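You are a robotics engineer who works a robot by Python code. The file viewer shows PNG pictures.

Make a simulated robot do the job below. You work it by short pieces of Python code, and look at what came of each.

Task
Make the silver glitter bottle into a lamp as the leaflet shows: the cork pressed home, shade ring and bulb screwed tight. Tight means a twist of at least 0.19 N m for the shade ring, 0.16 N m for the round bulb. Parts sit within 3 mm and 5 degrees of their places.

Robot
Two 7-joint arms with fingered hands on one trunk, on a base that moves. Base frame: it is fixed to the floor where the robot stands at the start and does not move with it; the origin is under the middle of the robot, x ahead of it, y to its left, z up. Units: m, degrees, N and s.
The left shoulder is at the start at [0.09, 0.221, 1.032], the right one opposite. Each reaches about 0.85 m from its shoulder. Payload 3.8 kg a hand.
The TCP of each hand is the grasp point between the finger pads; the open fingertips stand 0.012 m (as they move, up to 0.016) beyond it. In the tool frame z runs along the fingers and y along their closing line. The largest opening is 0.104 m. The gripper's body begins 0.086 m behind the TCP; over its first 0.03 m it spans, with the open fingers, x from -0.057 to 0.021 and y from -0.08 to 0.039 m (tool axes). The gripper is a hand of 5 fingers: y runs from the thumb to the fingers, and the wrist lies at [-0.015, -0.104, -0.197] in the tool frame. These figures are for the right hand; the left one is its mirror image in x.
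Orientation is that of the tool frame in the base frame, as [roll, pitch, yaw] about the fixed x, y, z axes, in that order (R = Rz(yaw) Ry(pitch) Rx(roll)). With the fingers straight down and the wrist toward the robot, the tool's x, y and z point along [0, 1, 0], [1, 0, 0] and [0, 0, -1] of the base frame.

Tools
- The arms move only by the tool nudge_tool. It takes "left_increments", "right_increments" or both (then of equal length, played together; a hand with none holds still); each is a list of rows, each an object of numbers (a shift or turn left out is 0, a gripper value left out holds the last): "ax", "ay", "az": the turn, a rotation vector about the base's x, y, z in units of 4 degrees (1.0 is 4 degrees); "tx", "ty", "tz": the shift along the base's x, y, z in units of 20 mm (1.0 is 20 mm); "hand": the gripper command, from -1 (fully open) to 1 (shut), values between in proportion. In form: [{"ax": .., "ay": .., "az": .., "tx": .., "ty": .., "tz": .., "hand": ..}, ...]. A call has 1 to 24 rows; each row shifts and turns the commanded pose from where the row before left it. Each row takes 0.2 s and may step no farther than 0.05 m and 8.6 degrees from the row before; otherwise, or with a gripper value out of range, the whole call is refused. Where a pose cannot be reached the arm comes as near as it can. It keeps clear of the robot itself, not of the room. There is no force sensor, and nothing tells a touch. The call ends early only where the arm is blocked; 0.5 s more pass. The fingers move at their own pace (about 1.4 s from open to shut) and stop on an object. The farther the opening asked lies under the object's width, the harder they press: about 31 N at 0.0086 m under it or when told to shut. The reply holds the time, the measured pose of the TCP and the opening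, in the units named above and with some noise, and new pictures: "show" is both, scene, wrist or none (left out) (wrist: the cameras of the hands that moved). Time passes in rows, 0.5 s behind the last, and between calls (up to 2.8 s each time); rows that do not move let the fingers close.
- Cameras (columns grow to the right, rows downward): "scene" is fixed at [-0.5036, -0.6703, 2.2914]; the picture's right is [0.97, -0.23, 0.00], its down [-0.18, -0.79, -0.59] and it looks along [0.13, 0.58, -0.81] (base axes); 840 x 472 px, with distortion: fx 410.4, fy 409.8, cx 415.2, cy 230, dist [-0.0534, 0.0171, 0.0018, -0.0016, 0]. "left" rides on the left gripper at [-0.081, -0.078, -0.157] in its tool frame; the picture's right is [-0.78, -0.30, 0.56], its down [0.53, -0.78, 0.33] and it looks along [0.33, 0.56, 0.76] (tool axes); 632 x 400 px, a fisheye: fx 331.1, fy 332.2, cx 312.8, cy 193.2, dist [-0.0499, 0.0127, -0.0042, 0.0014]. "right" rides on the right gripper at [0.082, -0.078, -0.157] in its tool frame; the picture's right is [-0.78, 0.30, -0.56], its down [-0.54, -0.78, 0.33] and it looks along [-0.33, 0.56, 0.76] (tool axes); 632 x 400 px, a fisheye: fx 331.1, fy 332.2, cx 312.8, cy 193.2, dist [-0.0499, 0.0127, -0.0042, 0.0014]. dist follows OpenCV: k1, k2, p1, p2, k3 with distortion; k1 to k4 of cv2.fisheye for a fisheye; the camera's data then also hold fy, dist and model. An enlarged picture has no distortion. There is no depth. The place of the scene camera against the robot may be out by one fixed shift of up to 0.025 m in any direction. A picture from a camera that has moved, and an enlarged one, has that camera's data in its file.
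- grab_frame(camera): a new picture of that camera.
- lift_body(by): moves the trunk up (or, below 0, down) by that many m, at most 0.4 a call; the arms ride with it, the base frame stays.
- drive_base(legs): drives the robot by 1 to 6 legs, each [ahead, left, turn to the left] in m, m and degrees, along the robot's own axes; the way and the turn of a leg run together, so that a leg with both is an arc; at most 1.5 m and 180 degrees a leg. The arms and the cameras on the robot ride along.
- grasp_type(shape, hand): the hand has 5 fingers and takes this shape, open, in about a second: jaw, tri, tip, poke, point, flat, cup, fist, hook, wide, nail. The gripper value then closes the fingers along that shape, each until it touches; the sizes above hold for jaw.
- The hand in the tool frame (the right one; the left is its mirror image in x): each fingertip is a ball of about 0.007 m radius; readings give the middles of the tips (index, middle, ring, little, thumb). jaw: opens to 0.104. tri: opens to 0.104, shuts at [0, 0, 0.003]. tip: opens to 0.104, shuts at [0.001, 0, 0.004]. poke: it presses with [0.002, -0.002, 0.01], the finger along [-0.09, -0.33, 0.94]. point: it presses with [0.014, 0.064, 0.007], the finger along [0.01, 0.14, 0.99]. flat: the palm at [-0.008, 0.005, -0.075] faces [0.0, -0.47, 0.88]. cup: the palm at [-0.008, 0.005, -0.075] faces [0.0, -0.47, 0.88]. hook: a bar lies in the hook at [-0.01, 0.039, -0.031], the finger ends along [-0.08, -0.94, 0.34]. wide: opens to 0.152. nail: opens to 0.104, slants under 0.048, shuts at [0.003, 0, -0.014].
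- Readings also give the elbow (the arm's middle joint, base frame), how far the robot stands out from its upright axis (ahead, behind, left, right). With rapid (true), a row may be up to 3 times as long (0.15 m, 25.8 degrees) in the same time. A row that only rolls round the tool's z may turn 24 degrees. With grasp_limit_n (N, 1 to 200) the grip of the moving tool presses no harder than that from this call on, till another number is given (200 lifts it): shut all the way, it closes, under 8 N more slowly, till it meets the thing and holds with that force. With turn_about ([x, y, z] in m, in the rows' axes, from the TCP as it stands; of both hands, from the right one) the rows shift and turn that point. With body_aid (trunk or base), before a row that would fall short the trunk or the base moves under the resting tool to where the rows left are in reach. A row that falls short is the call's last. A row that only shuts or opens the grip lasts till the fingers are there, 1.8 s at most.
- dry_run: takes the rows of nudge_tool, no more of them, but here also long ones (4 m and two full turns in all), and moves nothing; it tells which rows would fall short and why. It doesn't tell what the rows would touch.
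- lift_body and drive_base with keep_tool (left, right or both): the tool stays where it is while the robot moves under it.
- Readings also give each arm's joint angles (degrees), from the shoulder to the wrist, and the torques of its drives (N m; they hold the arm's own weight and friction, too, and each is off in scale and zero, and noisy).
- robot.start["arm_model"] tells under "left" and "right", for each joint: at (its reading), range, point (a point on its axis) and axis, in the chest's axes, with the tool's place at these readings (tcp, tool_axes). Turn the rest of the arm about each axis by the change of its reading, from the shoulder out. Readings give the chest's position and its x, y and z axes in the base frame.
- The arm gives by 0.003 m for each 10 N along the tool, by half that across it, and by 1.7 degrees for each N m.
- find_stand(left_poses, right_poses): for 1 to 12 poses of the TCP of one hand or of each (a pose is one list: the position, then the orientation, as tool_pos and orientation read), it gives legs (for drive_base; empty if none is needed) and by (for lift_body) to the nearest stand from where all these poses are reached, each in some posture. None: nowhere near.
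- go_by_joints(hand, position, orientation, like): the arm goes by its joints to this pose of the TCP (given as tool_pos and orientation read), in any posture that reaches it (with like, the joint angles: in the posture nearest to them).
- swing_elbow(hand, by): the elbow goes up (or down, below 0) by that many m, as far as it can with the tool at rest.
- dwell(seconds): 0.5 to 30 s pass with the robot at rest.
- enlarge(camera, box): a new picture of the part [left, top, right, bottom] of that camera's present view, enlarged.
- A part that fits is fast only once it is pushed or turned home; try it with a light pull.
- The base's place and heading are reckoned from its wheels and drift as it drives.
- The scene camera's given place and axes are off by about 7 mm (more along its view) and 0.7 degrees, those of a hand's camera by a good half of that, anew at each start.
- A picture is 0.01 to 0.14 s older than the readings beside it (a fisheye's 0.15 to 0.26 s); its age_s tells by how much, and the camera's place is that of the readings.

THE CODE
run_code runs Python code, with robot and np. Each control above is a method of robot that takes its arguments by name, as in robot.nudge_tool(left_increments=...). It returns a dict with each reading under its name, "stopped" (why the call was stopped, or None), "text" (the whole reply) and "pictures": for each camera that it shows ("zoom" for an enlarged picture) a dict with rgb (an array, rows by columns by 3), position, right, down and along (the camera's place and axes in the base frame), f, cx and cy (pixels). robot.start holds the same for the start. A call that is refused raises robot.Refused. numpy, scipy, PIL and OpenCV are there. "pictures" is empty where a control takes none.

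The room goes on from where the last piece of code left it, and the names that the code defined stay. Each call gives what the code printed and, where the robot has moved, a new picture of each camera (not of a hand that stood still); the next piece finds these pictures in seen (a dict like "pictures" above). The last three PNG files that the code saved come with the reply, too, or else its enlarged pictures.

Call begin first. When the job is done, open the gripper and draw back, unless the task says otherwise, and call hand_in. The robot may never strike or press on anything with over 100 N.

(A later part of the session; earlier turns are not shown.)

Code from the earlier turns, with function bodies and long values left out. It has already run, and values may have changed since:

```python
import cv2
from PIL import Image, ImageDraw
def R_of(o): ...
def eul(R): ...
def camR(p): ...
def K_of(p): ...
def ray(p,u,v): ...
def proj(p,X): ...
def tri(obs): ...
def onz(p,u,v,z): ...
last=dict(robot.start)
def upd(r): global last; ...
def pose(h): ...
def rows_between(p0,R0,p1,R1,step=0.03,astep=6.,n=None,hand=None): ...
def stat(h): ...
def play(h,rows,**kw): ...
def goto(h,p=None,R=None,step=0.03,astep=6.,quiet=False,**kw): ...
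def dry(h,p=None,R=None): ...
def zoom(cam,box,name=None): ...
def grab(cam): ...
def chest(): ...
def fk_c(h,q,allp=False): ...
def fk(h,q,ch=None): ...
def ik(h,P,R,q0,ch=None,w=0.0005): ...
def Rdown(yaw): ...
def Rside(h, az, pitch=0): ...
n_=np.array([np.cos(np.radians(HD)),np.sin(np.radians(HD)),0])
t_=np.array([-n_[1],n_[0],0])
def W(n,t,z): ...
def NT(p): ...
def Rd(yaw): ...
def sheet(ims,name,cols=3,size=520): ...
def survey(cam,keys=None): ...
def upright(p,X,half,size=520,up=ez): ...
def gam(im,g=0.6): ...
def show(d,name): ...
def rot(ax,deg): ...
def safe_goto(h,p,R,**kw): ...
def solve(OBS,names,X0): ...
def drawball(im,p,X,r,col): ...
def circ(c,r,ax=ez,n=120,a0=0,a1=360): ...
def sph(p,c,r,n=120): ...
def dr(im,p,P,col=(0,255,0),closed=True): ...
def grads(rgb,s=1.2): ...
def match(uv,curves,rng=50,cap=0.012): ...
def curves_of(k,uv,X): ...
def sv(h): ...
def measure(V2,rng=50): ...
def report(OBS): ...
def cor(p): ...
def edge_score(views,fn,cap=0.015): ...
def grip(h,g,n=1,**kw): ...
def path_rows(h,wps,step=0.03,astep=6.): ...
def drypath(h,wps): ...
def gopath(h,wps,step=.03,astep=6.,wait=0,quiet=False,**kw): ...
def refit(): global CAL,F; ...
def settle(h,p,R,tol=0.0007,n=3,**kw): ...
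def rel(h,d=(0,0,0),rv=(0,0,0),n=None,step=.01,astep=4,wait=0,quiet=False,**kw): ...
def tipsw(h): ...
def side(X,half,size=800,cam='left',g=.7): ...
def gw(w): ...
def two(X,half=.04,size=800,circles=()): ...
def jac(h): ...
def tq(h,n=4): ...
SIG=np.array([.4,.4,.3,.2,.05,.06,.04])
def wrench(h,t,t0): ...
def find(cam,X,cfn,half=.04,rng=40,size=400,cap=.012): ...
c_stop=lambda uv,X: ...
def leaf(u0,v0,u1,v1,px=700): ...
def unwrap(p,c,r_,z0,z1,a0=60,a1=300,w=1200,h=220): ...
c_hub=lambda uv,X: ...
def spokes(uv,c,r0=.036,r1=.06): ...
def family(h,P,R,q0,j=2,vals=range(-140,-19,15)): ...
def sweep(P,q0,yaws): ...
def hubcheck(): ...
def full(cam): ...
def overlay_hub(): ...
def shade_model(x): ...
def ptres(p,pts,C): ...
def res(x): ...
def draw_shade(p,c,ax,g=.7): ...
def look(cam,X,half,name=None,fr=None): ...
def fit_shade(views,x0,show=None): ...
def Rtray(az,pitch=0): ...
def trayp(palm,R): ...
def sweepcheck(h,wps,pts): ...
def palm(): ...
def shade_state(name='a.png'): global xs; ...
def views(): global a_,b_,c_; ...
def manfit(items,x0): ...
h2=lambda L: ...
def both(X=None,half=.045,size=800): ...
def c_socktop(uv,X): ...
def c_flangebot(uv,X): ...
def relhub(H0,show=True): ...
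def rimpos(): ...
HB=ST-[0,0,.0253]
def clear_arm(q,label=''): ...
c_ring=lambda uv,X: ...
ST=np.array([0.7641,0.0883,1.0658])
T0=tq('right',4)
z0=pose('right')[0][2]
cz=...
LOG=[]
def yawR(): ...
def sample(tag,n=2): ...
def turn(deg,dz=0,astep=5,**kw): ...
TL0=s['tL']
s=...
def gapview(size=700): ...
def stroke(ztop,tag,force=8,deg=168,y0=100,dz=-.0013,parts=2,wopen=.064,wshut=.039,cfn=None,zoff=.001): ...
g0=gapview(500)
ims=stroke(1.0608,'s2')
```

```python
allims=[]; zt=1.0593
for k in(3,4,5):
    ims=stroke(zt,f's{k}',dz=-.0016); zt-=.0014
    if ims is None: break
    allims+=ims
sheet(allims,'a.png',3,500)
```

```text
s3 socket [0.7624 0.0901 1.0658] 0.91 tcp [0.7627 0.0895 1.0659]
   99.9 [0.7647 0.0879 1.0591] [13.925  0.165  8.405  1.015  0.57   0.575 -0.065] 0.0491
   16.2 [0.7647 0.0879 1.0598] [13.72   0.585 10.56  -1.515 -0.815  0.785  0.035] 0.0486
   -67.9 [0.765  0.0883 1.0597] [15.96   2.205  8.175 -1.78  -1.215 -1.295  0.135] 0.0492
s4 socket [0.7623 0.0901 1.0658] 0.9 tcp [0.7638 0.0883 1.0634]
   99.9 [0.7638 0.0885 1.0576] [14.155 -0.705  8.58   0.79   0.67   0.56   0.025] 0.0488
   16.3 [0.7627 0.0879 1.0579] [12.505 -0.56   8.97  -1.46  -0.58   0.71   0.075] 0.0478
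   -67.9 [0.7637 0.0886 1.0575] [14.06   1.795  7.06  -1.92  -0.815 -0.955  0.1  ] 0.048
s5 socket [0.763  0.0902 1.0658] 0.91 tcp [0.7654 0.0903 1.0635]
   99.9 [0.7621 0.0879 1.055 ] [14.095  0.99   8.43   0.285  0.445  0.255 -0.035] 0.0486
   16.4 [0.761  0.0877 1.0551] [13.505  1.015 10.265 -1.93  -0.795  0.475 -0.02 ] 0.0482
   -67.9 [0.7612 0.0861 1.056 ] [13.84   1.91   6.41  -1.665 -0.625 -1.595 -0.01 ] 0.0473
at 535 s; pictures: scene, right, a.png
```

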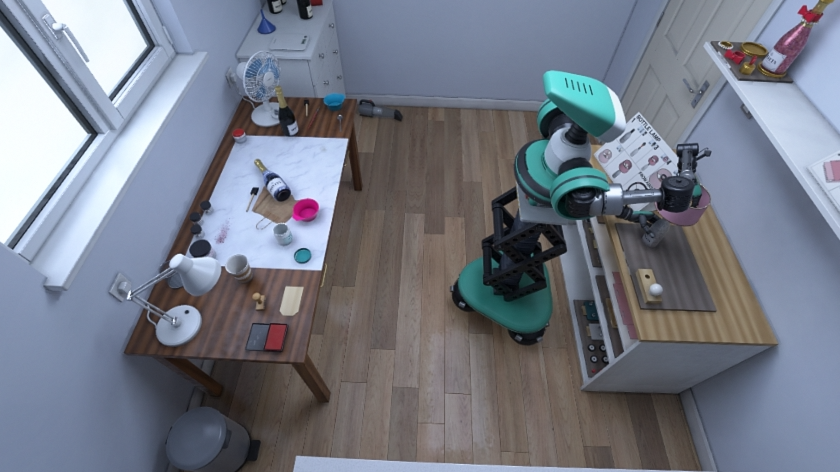

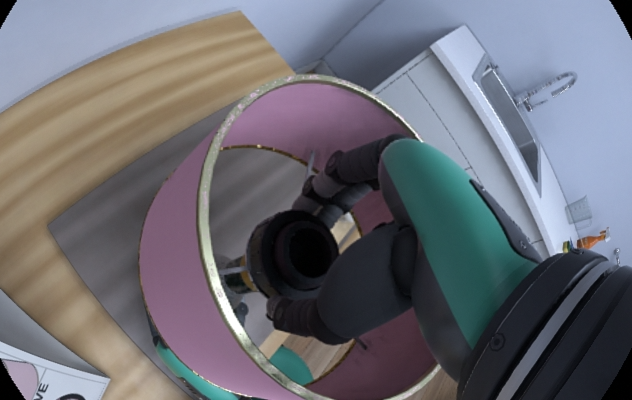

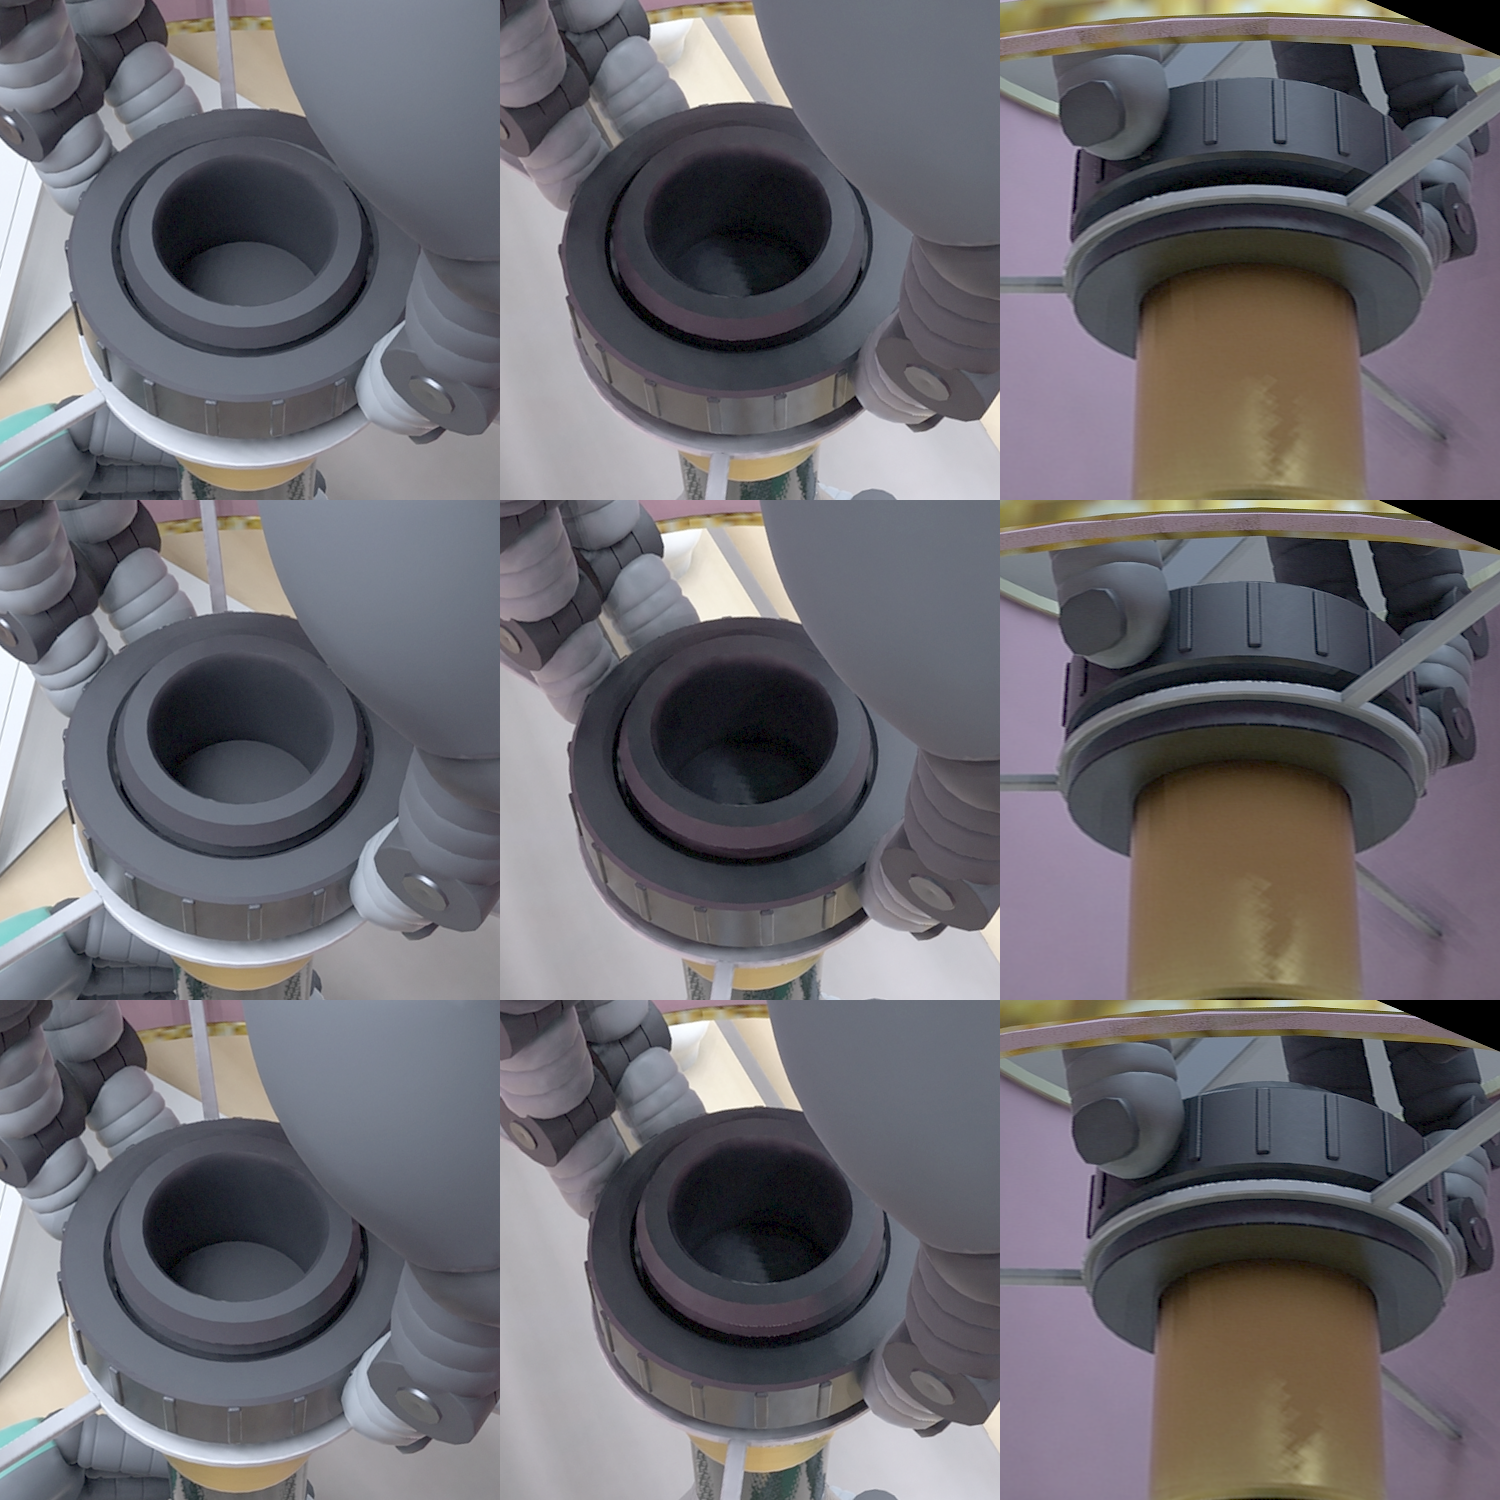

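```python
ims=stroke(1.0553,'s6',dz=-.002,parts=4)
sheet(ims[:2]+[gapview(700)],'a.png',3,620)
```

```text
s6 socket [0.7626 0.0893 1.0658] 0.89 tcp [0.7619 0.0887 1.0619]
   99.8 [0.7631 0.0879 1.0555] [14.04   1.11   8.01   0.225  0.345  0.21  -0.04 ] 0.0488
   58.5 [0.7638 0.087  1.0554] [12.41   0.475  8.45  -0.61  -0.185  0.73  -0.07 ] 0.0481
   15.9 [0.7624 0.088  1.0547] [11.09  -0.04   7.315 -1.3   -0.43   0.    -0.085] 0.0481
   -26.0 [0.762  0.0883 1.0542] [10.74   0.245  6.18  -1.6   -0.505 -0.4    0.02 ] 0.0479
   -68.3 [0.7619 0.0872 1.0545] [11.945  1.35   5.705 -1.775 -0.52  -0.55   0.075] 0.0483
at 557 s; pictures: scene, a.png
```

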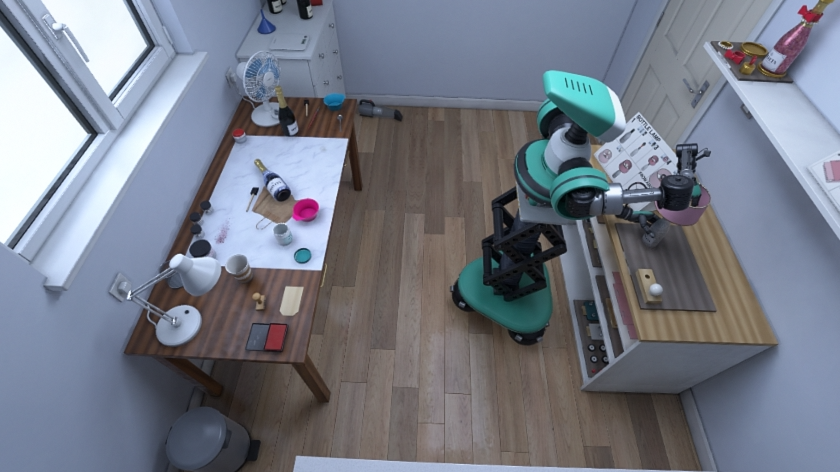

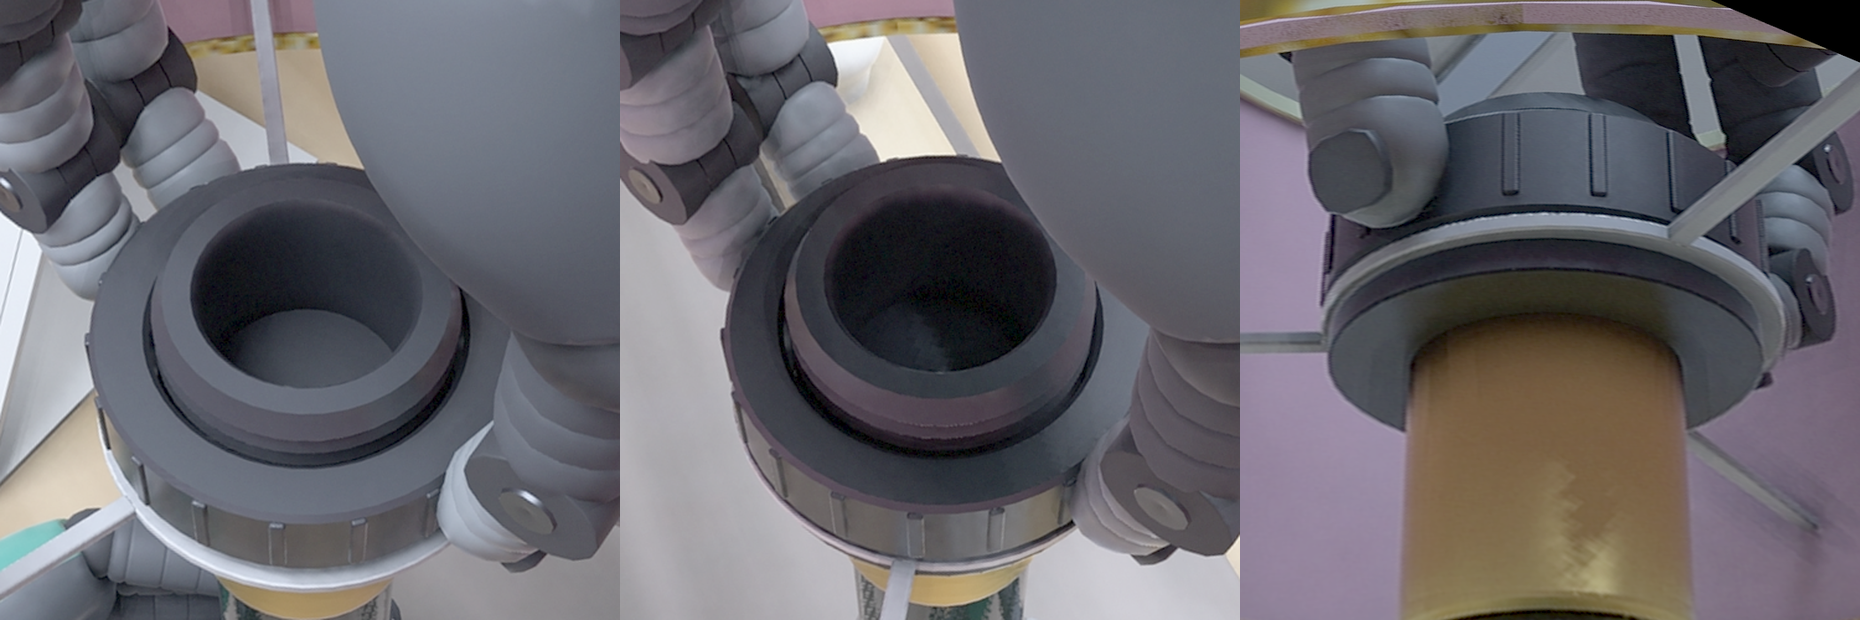

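```python
def ribcrop():
    p=zoom('right',[235,205,335,305]); im=cv2.rotate(gam(p['rgb'],.5),cv2.ROTATE_90_COUNTERCLOCKWISE); return im[330:600,60:600].copy()
def regrip(ztop,y0=100,wopen=.064,zoff=.001,X0=None):
    grip('right',gw(wopen),n=1)
    tp=pose('right')[0]; rel('right',[0,0,ztop+zoff+.005-tp[2]],n=2,quiet=True)
    turn(y0-yawR(),astep=8); upd(robot.dwell(seconds=.7))
    o,im=find('right',ST,c_stop,half=.045,size=500); X=onz(*o,ST[2]); tp,tR=pose('right'); print('socket',X,'tcp',tp)
    assert np.linalg.norm(X-ST)<.005
    X=(X+ST)/2; e=X-tp
    rel('right',[e[0]*.8,e[1]*.8,ztop+zoff-tp[2]],n=2,wait=.5)
def slowturn(tag,parts,deg=21,dz=-.0002,crop=ribcrop):
    ims=[crop()]
    for i in range(parts):
        r=turn(-deg,dz,astep=4.2); s=sample(tag,2); print('  ',round(s['yaw'],1),s['p'],s['tR'],s['w'])
        im=crop(); cv2.putText(im,'%d'%s['yaw'],(5,25),0,.9,(255,255,0),2); ims.append(im)
        if r['stopped']: break
    return ims
def stack(ims,name,cols=3):
    h,w=ims[0].shape[:2]; rows=(len(ims)+cols-1)//cols; S_=np.zeros((rows*h,cols*w,3),np.uint8)
    for k,i in enumerate(ims): S_[(k%rows)*h:(k%rows+1)*h,(k//rows)*w:(k//rows+1)*w]=i
    Image.fromarray(S_).save(name)
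regrip(1.054)
grip('right',gw(.039),grasp_limit_n=8,n=2); upd(robot.dwell(seconds=.5))
ims=slowturn('s7',8); stack(ims,'a.png',3); Image.fromarray(gapview(700)).save('b.png')
```

```text
socket [0.7639 0.0899 1.0658] tcp [0.7634 0.0869 1.0595]
right pos [0.7633 0.0901 1.055 ] ori [-179.7, -0.1, 173.8] w 0.0625 q [92.5, 26.7, -88.9, 68.4, 121.8, -72.5, -63.3] tq [13.7, 0.2, 8.22, 0.6, 0.55, 0.48, -0.03] t 565.9
   79.2 [0.7636 0.0902 1.055 ] [13.0367 -0.5867  9.1233  0.1867  0.3733  1.03    0.03  ] 0.0496
   58.0 [0.7629 0.0894 1.0549] [13.5267 -0.6833 10.2667 -0.99    0.09    1.3267  0.0267] 0.0496
   36.8 [0.7631 0.0903 1.0546] [12.8967 -0.6567  9.7733 -1.4067 -0.33    1.41    0.0367] 0.0496
   16.0 [0.7635 0.0905 1.0539] [12.1367  0.0967  8.25   -1.68   -0.6     0.5033  0.0333] 0.0493
   -4.9 [0.7634 0.0898 1.0542] [12.9767  0.5733  8.8133 -2.19   -0.85    0.0867  0.0133] 0.0495
   -25.8 [0.7636 0.0902 1.0542] [12.5867  1.1267  7.7933 -2.2233 -0.7733 -0.3967  0.1433] 0.049
   -46.5 [0.7638 0.09   1.054 ] [13.0167  1.8033  6.96   -2.47   -0.83   -0.77    0.1067] 0.0488
   -67.4 [0.7635 0.0907 1.0549] [13.5967  2.1867  6.4867 -2.3933 -0.6867 -0.9767  0.1667] 0.0484
at 588 s; pictures: scene, a.png, b.png
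```

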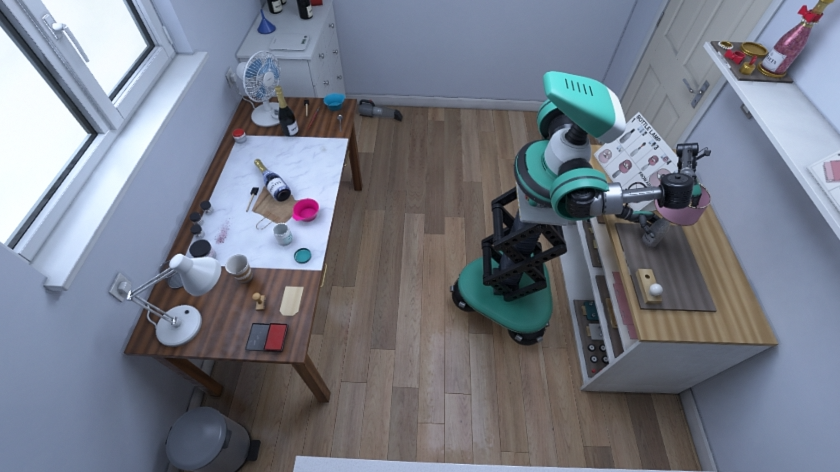

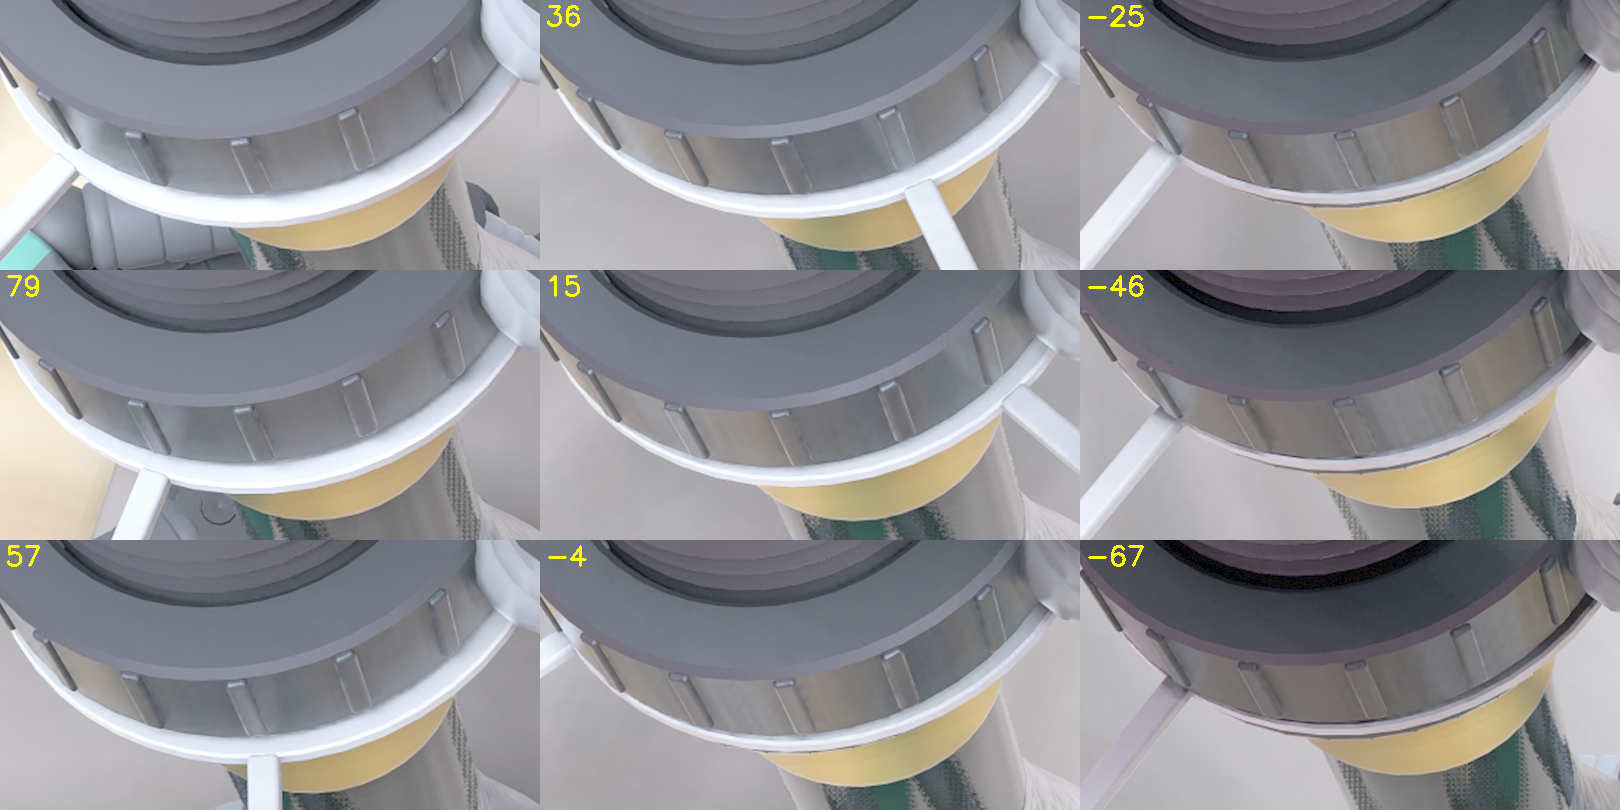

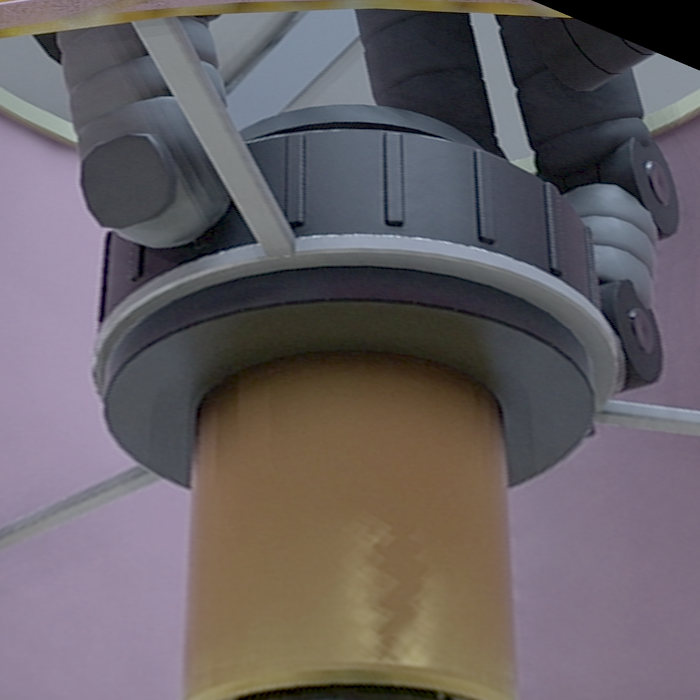

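```python
stat('right'); stat('left')
```

```text
right pos [0.7635 0.0906 1.0549] ori [-179.7, 0.1, 6.2] w 0.0484 q [108.4, 4.7, -110.2, 73.7, 83.5, -101.8, 131.6] tq [13.62, 2.55, 6.35, -2.33, -0.71, -0.96, 0.18] t 587.7
left pos [0.7655 0.0837 0.8571] ori [179.4, 81.7, 103.0] w 0.0538 q [3.6, 2.2, -25.8, 80.6, 40.0, 4.0, 47.6] tq [8.53, -3.91, 0.18, 7.37, 0.05, 1.08, 0.2] t 587.7
at 588 s; pictures: none, as the robot has not moved
```

```python
uv,uv2=both(half=.05)
full('right'); 
print('spokes',spokes(cor(look('right',HB,.07)),HB,.036,.055))
z=look('scene',ST-[0,0,.1],.25,'sc.png')
print(tipsw('right')-ST)
```

```text
spokes 16.0
[[ 0.0108 -0.0285 -0.0155]
 [-0.0058 -0.0308 -0.0152]
 [-0.0266  0.0032  0.056 ]
 [-0.0379  0.0034  0.0602]
 [-0.0045  0.0343 -0.0133]]
at 588 s; pictures: a.png, sc.png
```

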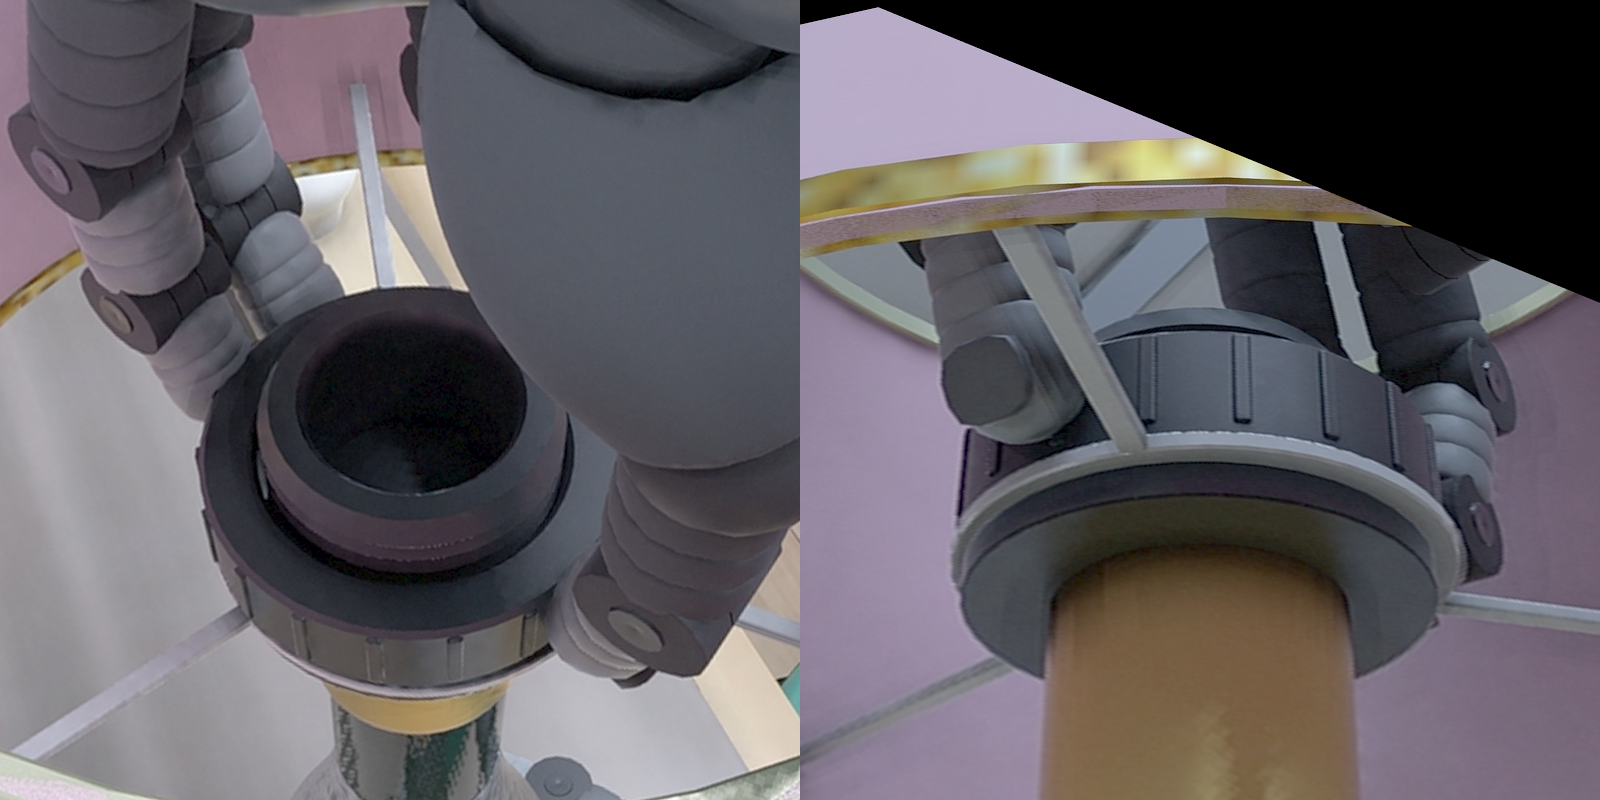

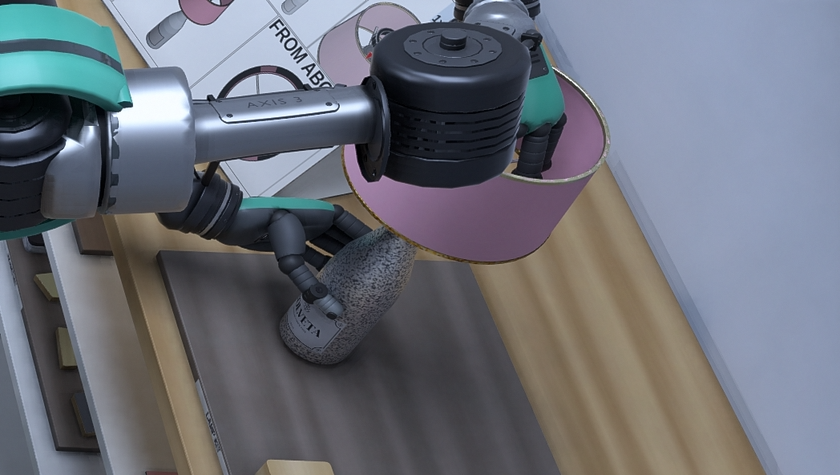

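```python
import os,glob
print(sorted(glob.glob('*.png'))[:80])
print([ (s['tag'],round(s['yaw']),s['tR'][6].round(2)) for s in LOG[-14:]])
uv,im=side(ST-[0,0,.065],.035,800,g=.7)
uvr,imr=side(ST-[0,0,.002],.024,800,'right',.45)
sheet([im,imr],'a.png',2,800)
full('left')
```

```text
['a.png', 'b.png', 'c.png', 'sc.png']
[('s5', -68, np.float64(-0.01)), ('s6', 100, np.float64(-0.04)), ('s6', 58, np.float64(-0.07)), ('s6', 16, np.float64(-0.08)), ('s6', -26, np.float64(0.02)), ('s6', -68, np.float64(0.08)), ('s7', 79, np.float64(0.03)), ('s7', 58, np.float64(0.03)), ('s7', 37, np.float64(0.04)), ('s7', 16, np.float64(0.03)), ('s7', -5, np.float64(0.01)), ('s7', -26, np.float64(0.14)), ('s7', -46, np.float64(0.11)), ('s7', -67, np.float64(0.17))]
at 588 s; pictures: a.png
```

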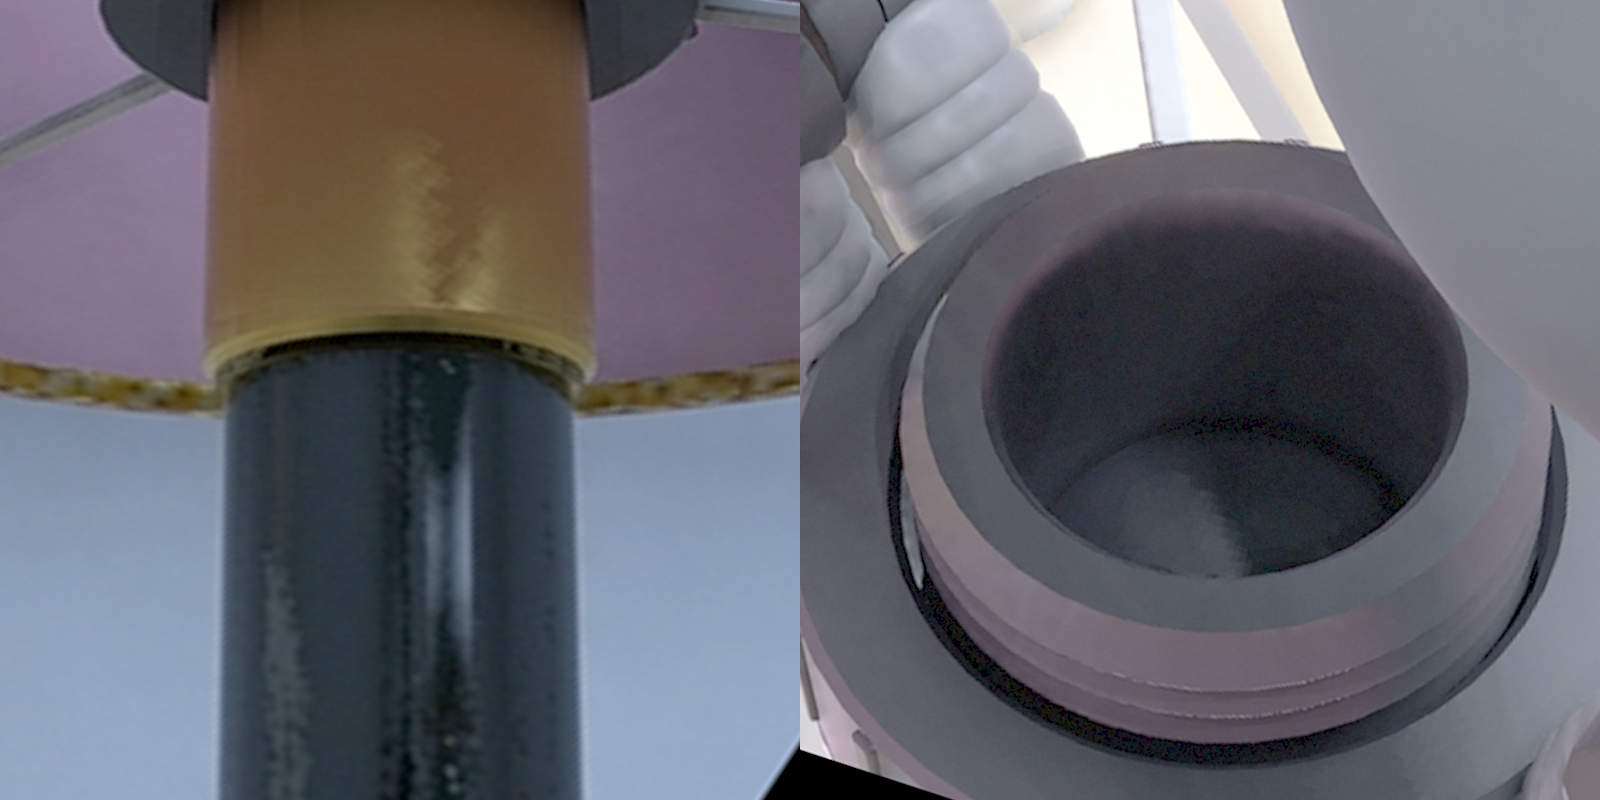

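```python
print(SIG)
J=jac('right'); print(np.round(J,3))
def tqs(h,n=8):
    T=[];Y=[]
    for i in range(n): upd(robot.dwell(seconds=.5)); T.append([last['right_joint torques'],last['left_joint torques']]); Y.append(yawR())
    T=np.array(T); return T.mean(0),T.std(0),np.mean(Y)
m1,s1,y1=tqs('right',10); print(m1.round(3),s1.round(3),y1)
ia=side(ST-[0,0,.02],.04,800,g=.55)[1]
grip('right',gw(.064),n=1)
m0,s0,y0_=tqs('right',10); print(m0.round(3),s0.round(3),y0_)
print('diff',(m1-m0).round(3))
ib=side(ST-[0,0,.02],.04,800,g=.55)[1]
sheet([ia,ib],'a.png',2,800)
```

```text
[0.4  0.4  0.3  0.2  0.05 0.06 0.04]
[[ 0.185  0.054  0.056 -0.21  -0.165  0.149  0.036]
 [-0.054 -0.469  0.317  0.209  0.125  0.155 -0.008]
 [ 0.505  0.051  0.225 -0.118 -0.085 -0.06   0.009]
 [-0.282  0.257  0.898 -0.118  0.658  0.725  0.063]
 [-0.96  -0.075 -0.349  0.393  0.719 -0.525 -0.593]
 [ 0.    -0.963  0.267  0.912 -0.225  0.445 -0.803]]
[[13.508  1.872  6.356 -2.27  -0.678 -0.935  0.144]
 [ 8.891 -3.367  0.715  7.113  0.093  1.077  0.236]] [[0.336 0.302 0.175 0.152 0.074 0.061 0.03 ]
 [0.428 0.301 0.275 0.26  0.04  0.064 0.039]] -67.52090758395323
[[13.001  1.246  6.517 -1.722 -0.48  -0.701 -0.021]
 [ 9.22  -3.474  0.561  7.2    0.126  0.972  0.276]] [[0.137 0.141 0.13  0.1   0.017 0.023 0.014]
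 [0.275 0.344 0.246 0.114 0.048 0.065 0.041]] -68.1013962832503
diff [[ 0.507  0.626 -0.161 -0.548 -0.198 -0.234  0.165]
 [-0.329  0.107  0.154 -0.087 -0.033  0.105 -0.04 ]]
at 599 s; pictures: scene, right, a.png
```

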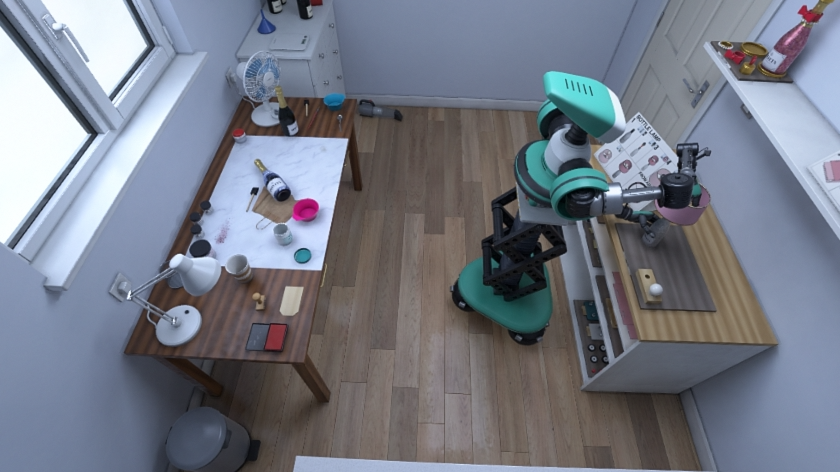

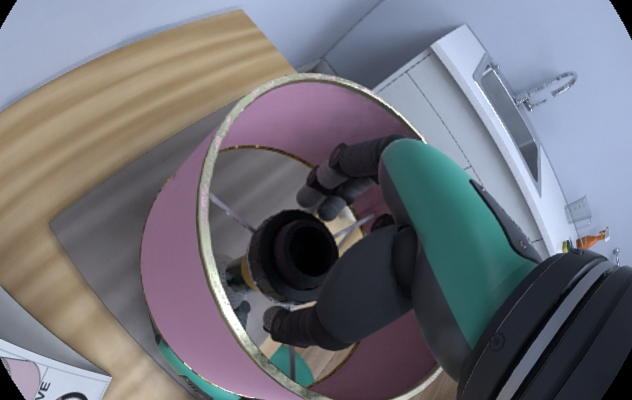

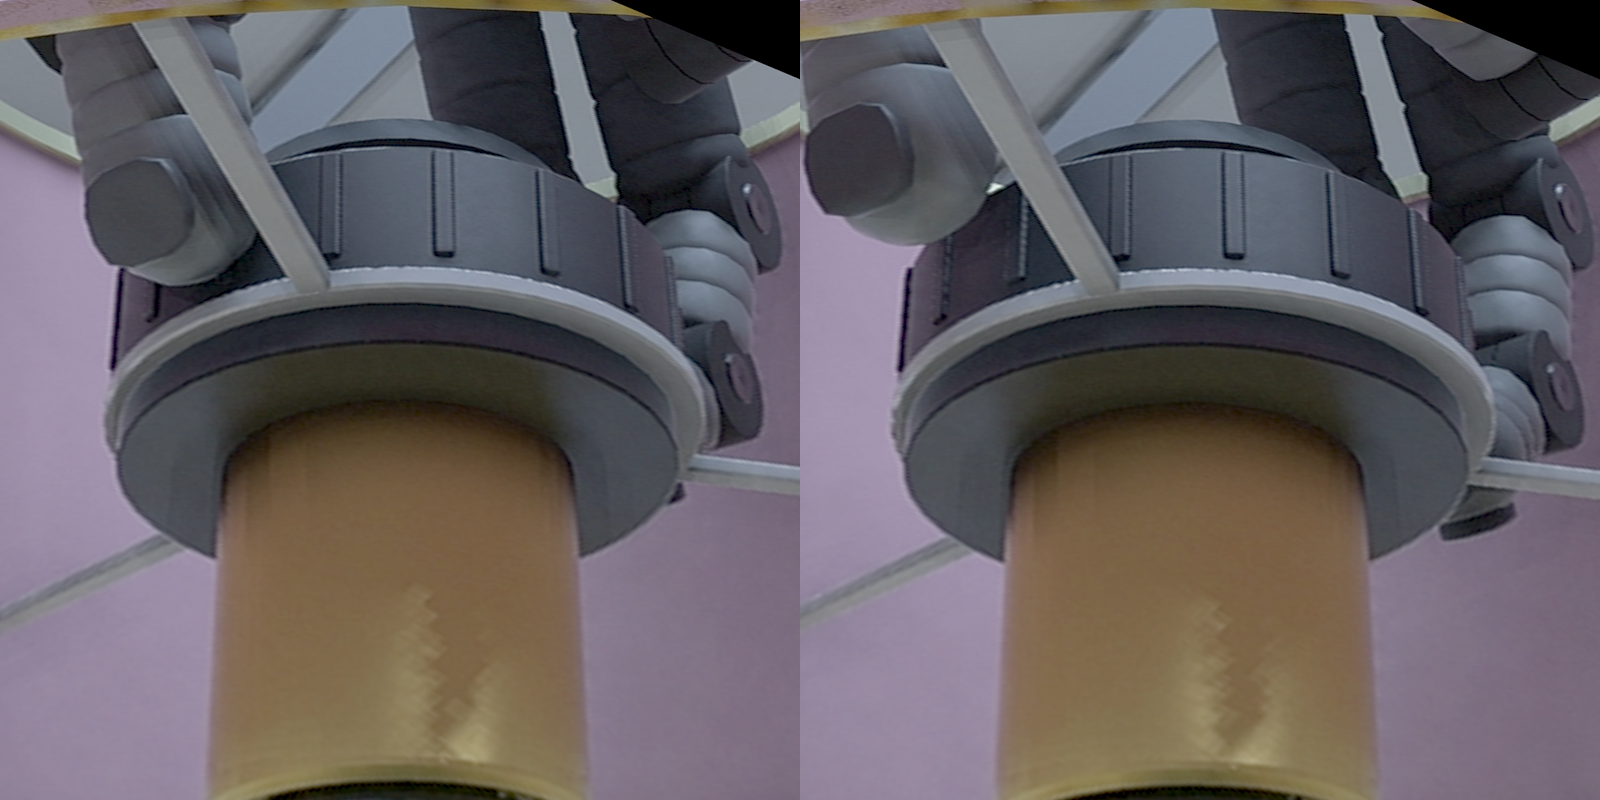

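```python
def wr(h,d):
    J=jac(h); A=np.vstack([J.T/SIG[:,None],np.diag([1/10,1/10,1/10,1/.1,1/.1,1/1.])]); return np.linalg.lstsq(A,np.r_[d/SIG,np.zeros(6)],rcond=None)[0]
print(wr('right',(m1-m0)[0]).round(3), wr('left',(m1-m0)[1]).round(3))
regrip(1.053,y0=60,zoff=.002)
mb,sb,yb=tqs('right',5); print(mb[0].round(3),yb)
grip('right',gw(.039),grasp_limit_n=8,n=2); upd(robot.dwell(seconds=.8))
def lshot():
    p=cor(look('left',ST-[0,0,.022],.04)); return p
LS=[(yawR(),lshot())]
for i in range(6):
    turn(-3,0,astep=3); m,s,y=tqs('right',3); print(round(y,1),wr('right',m[0]-mb[0]).round(2),last['right_width'])
    LS.append((y,lshot()))
print(LS[0][1]['rgb'].shape)
sheet([gam(p['rgb'],.55) for y,p in LS[:6]],'a.png',3,600)
```

```text
[ 0.31  -0.965  0.815 -0.001  0.004 -0.177] [-0.697  0.535 -0.004  0.035 -0.042  0.199]
socket [0.7621 0.09   1.0658] tcp [0.762  0.0897 1.0615]
right pos [0.7644 0.0898 1.0571] ori [-179.9, 0.0, 134.1] w 0.0624 q [102.1, 36.9, -101.8, 91.2, 103.3, -47.2, -9.8] tq [12.75, -0.23, 9.18, -0.67, 0.1, 0.99, -0.03] t 606.5
[12.58  -0.582  9.164 -0.534  0.086  1.036 -0.024] 60.5
57.6 [ 1.2   0.53 -0.8   0.02 -0.02 -0.1 ] 0.0484
54.4 [ 1.37  0.28 -1.87 -0.06 -0.03 -0.2 ] 0.0482
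51.6 [ 1.61  0.56 -1.75 -0.06 -0.01 -0.16] 0.0481
48.4 [ 2.14  0.08 -2.82 -0.03 -0.05 -0.25] 0.0483
45.4 [ 2.19  0.06 -2.18 -0.07 -0.01 -0.26] 0.048
42.5 [ 2.49 -0.16 -2.09 -0.08 -0.02 -0.27] 0.048
(632, 632, 3)
at 624 s; pictures: scene, right, a.png
```

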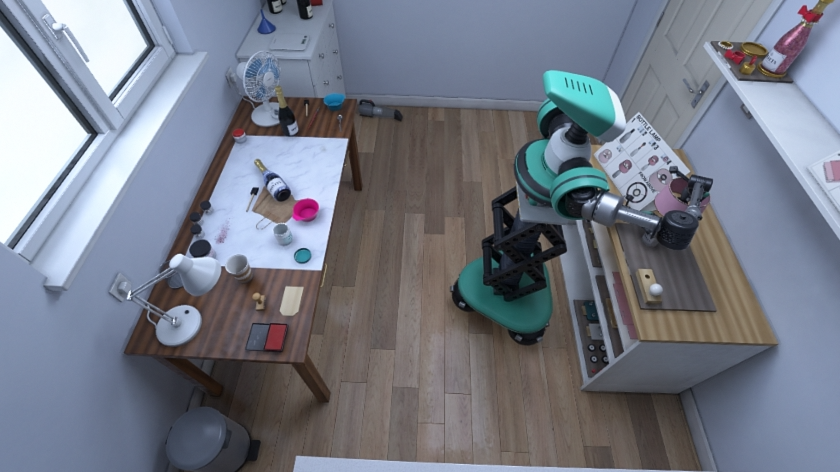

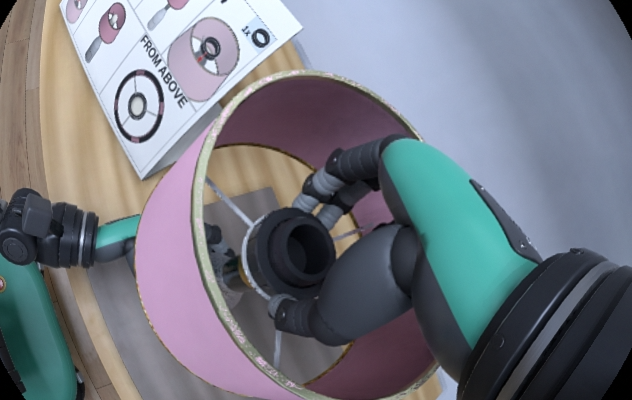

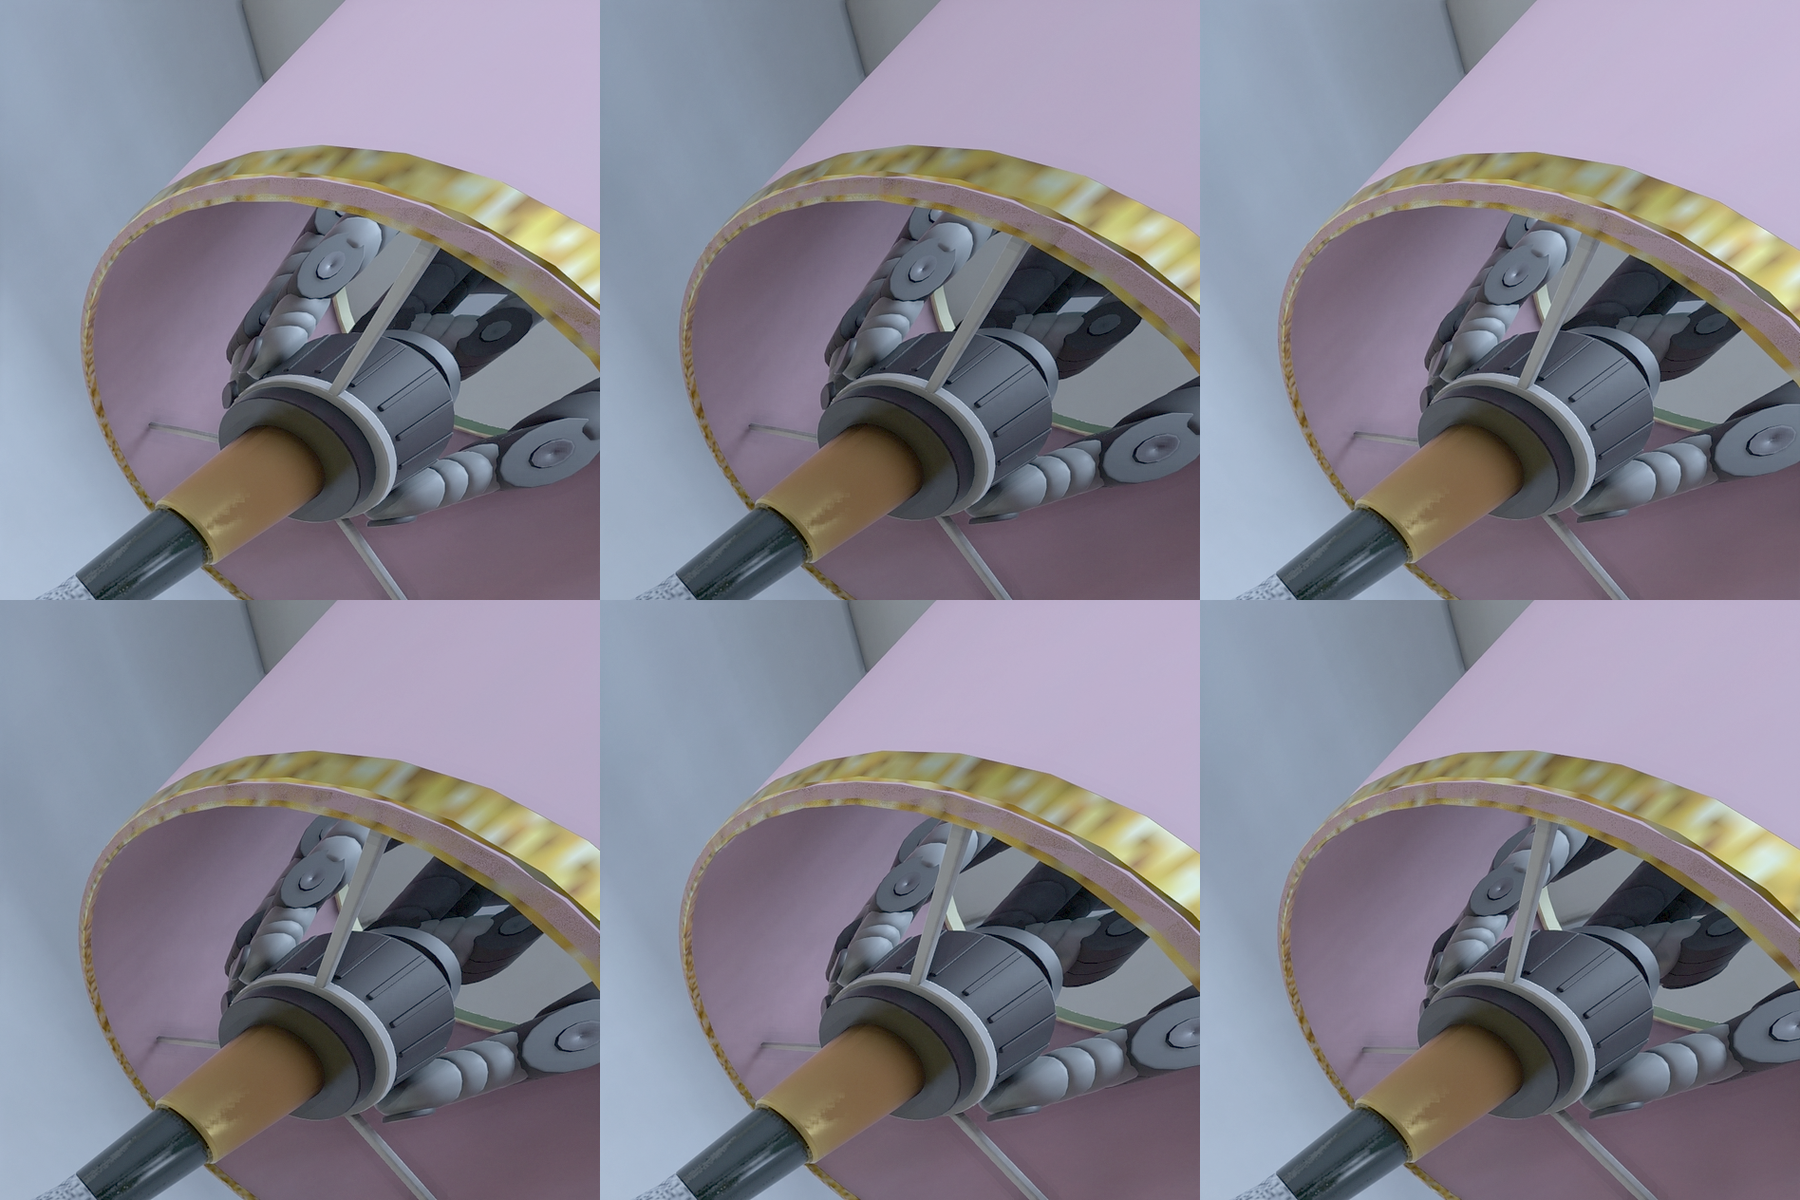

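```python
fr=grab('left'); print(proj(fr,ST-[0,0,.03]), proj(fr,ST))
u,v=proj(fr,ST-[0,0,.026])[0]
BOX=[u-52,v-52,u+52,v+52]
def lshot():
    p=zoom('left',BOX); return p
LS=[(yawR(),lshot())]
for i in range(5):
    turn(-2.5,0,astep=3); m,s,y=tqs('right',3); print(round(y,1),wr('right',m[0]-mb[0]).round(2),last['right_width'])
    LS.append((y,lshot()))
print(LS[0][1]['rgb'].shape)
sheet([gam(p['rgb'],.55) for y,p in LS[:6]],'a.png',3,632)
```

```text
[[562.7763  51.1798]] [[594.2092  22.0011]]
Traceback (most recent call last):
  File "code98", line 6, in <module>
    LS=[(yawR(),lshot())]
                ~~~~~^^
  File "code98", line 5, in lshot
    p=zoom('left',BOX); return p
  File "code3", line 37, in zoom
    r=robot.enlarge(camera=cam,box=[float(b) for b in box]); p=r['pictures']['zoom']
Refused: -4.96723936899744 is not a number from 0 to 400
at 624 s; pictures: none, as the robot has not moved
```

```python
BOX=[u-46,2,u+54,102]
LS=[(yawR(),lshot())]
for i in range(5):
    turn(-2.5,0,astep=3); m,s,y=tqs('right',3); print(round(y,1),wr('right',m[0]-mb[0]).round(2),last['right_width'])
    LS.append((y,lshot()))
print(LS[0][1]['rgb'].shape)
sheet([gam(p['rgb'],.55) for y,p in LS[:6]],'a.png',3,632)
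```

```text
40.1 [ 2.46 -0.11 -2.2  -0.09 -0.02 -0.28] 0.0483
37.6 [ 2.77 -0.16 -2.48 -0.1  -0.05 -0.28] 0.0484
35.1 [ 2.78 -0.09 -2.64 -0.11 -0.07 -0.28] 0.0484
32.6 [ 3.09 -0.2  -2.77 -0.12 -0.02 -0.28] 0.0479
30.1 [ 2.92 -0.21 -2.58 -0.13 -0.04 -0.32] 0.0479
(632, 632, 3)
at 634 s; pictures: scene, right, a.png
```

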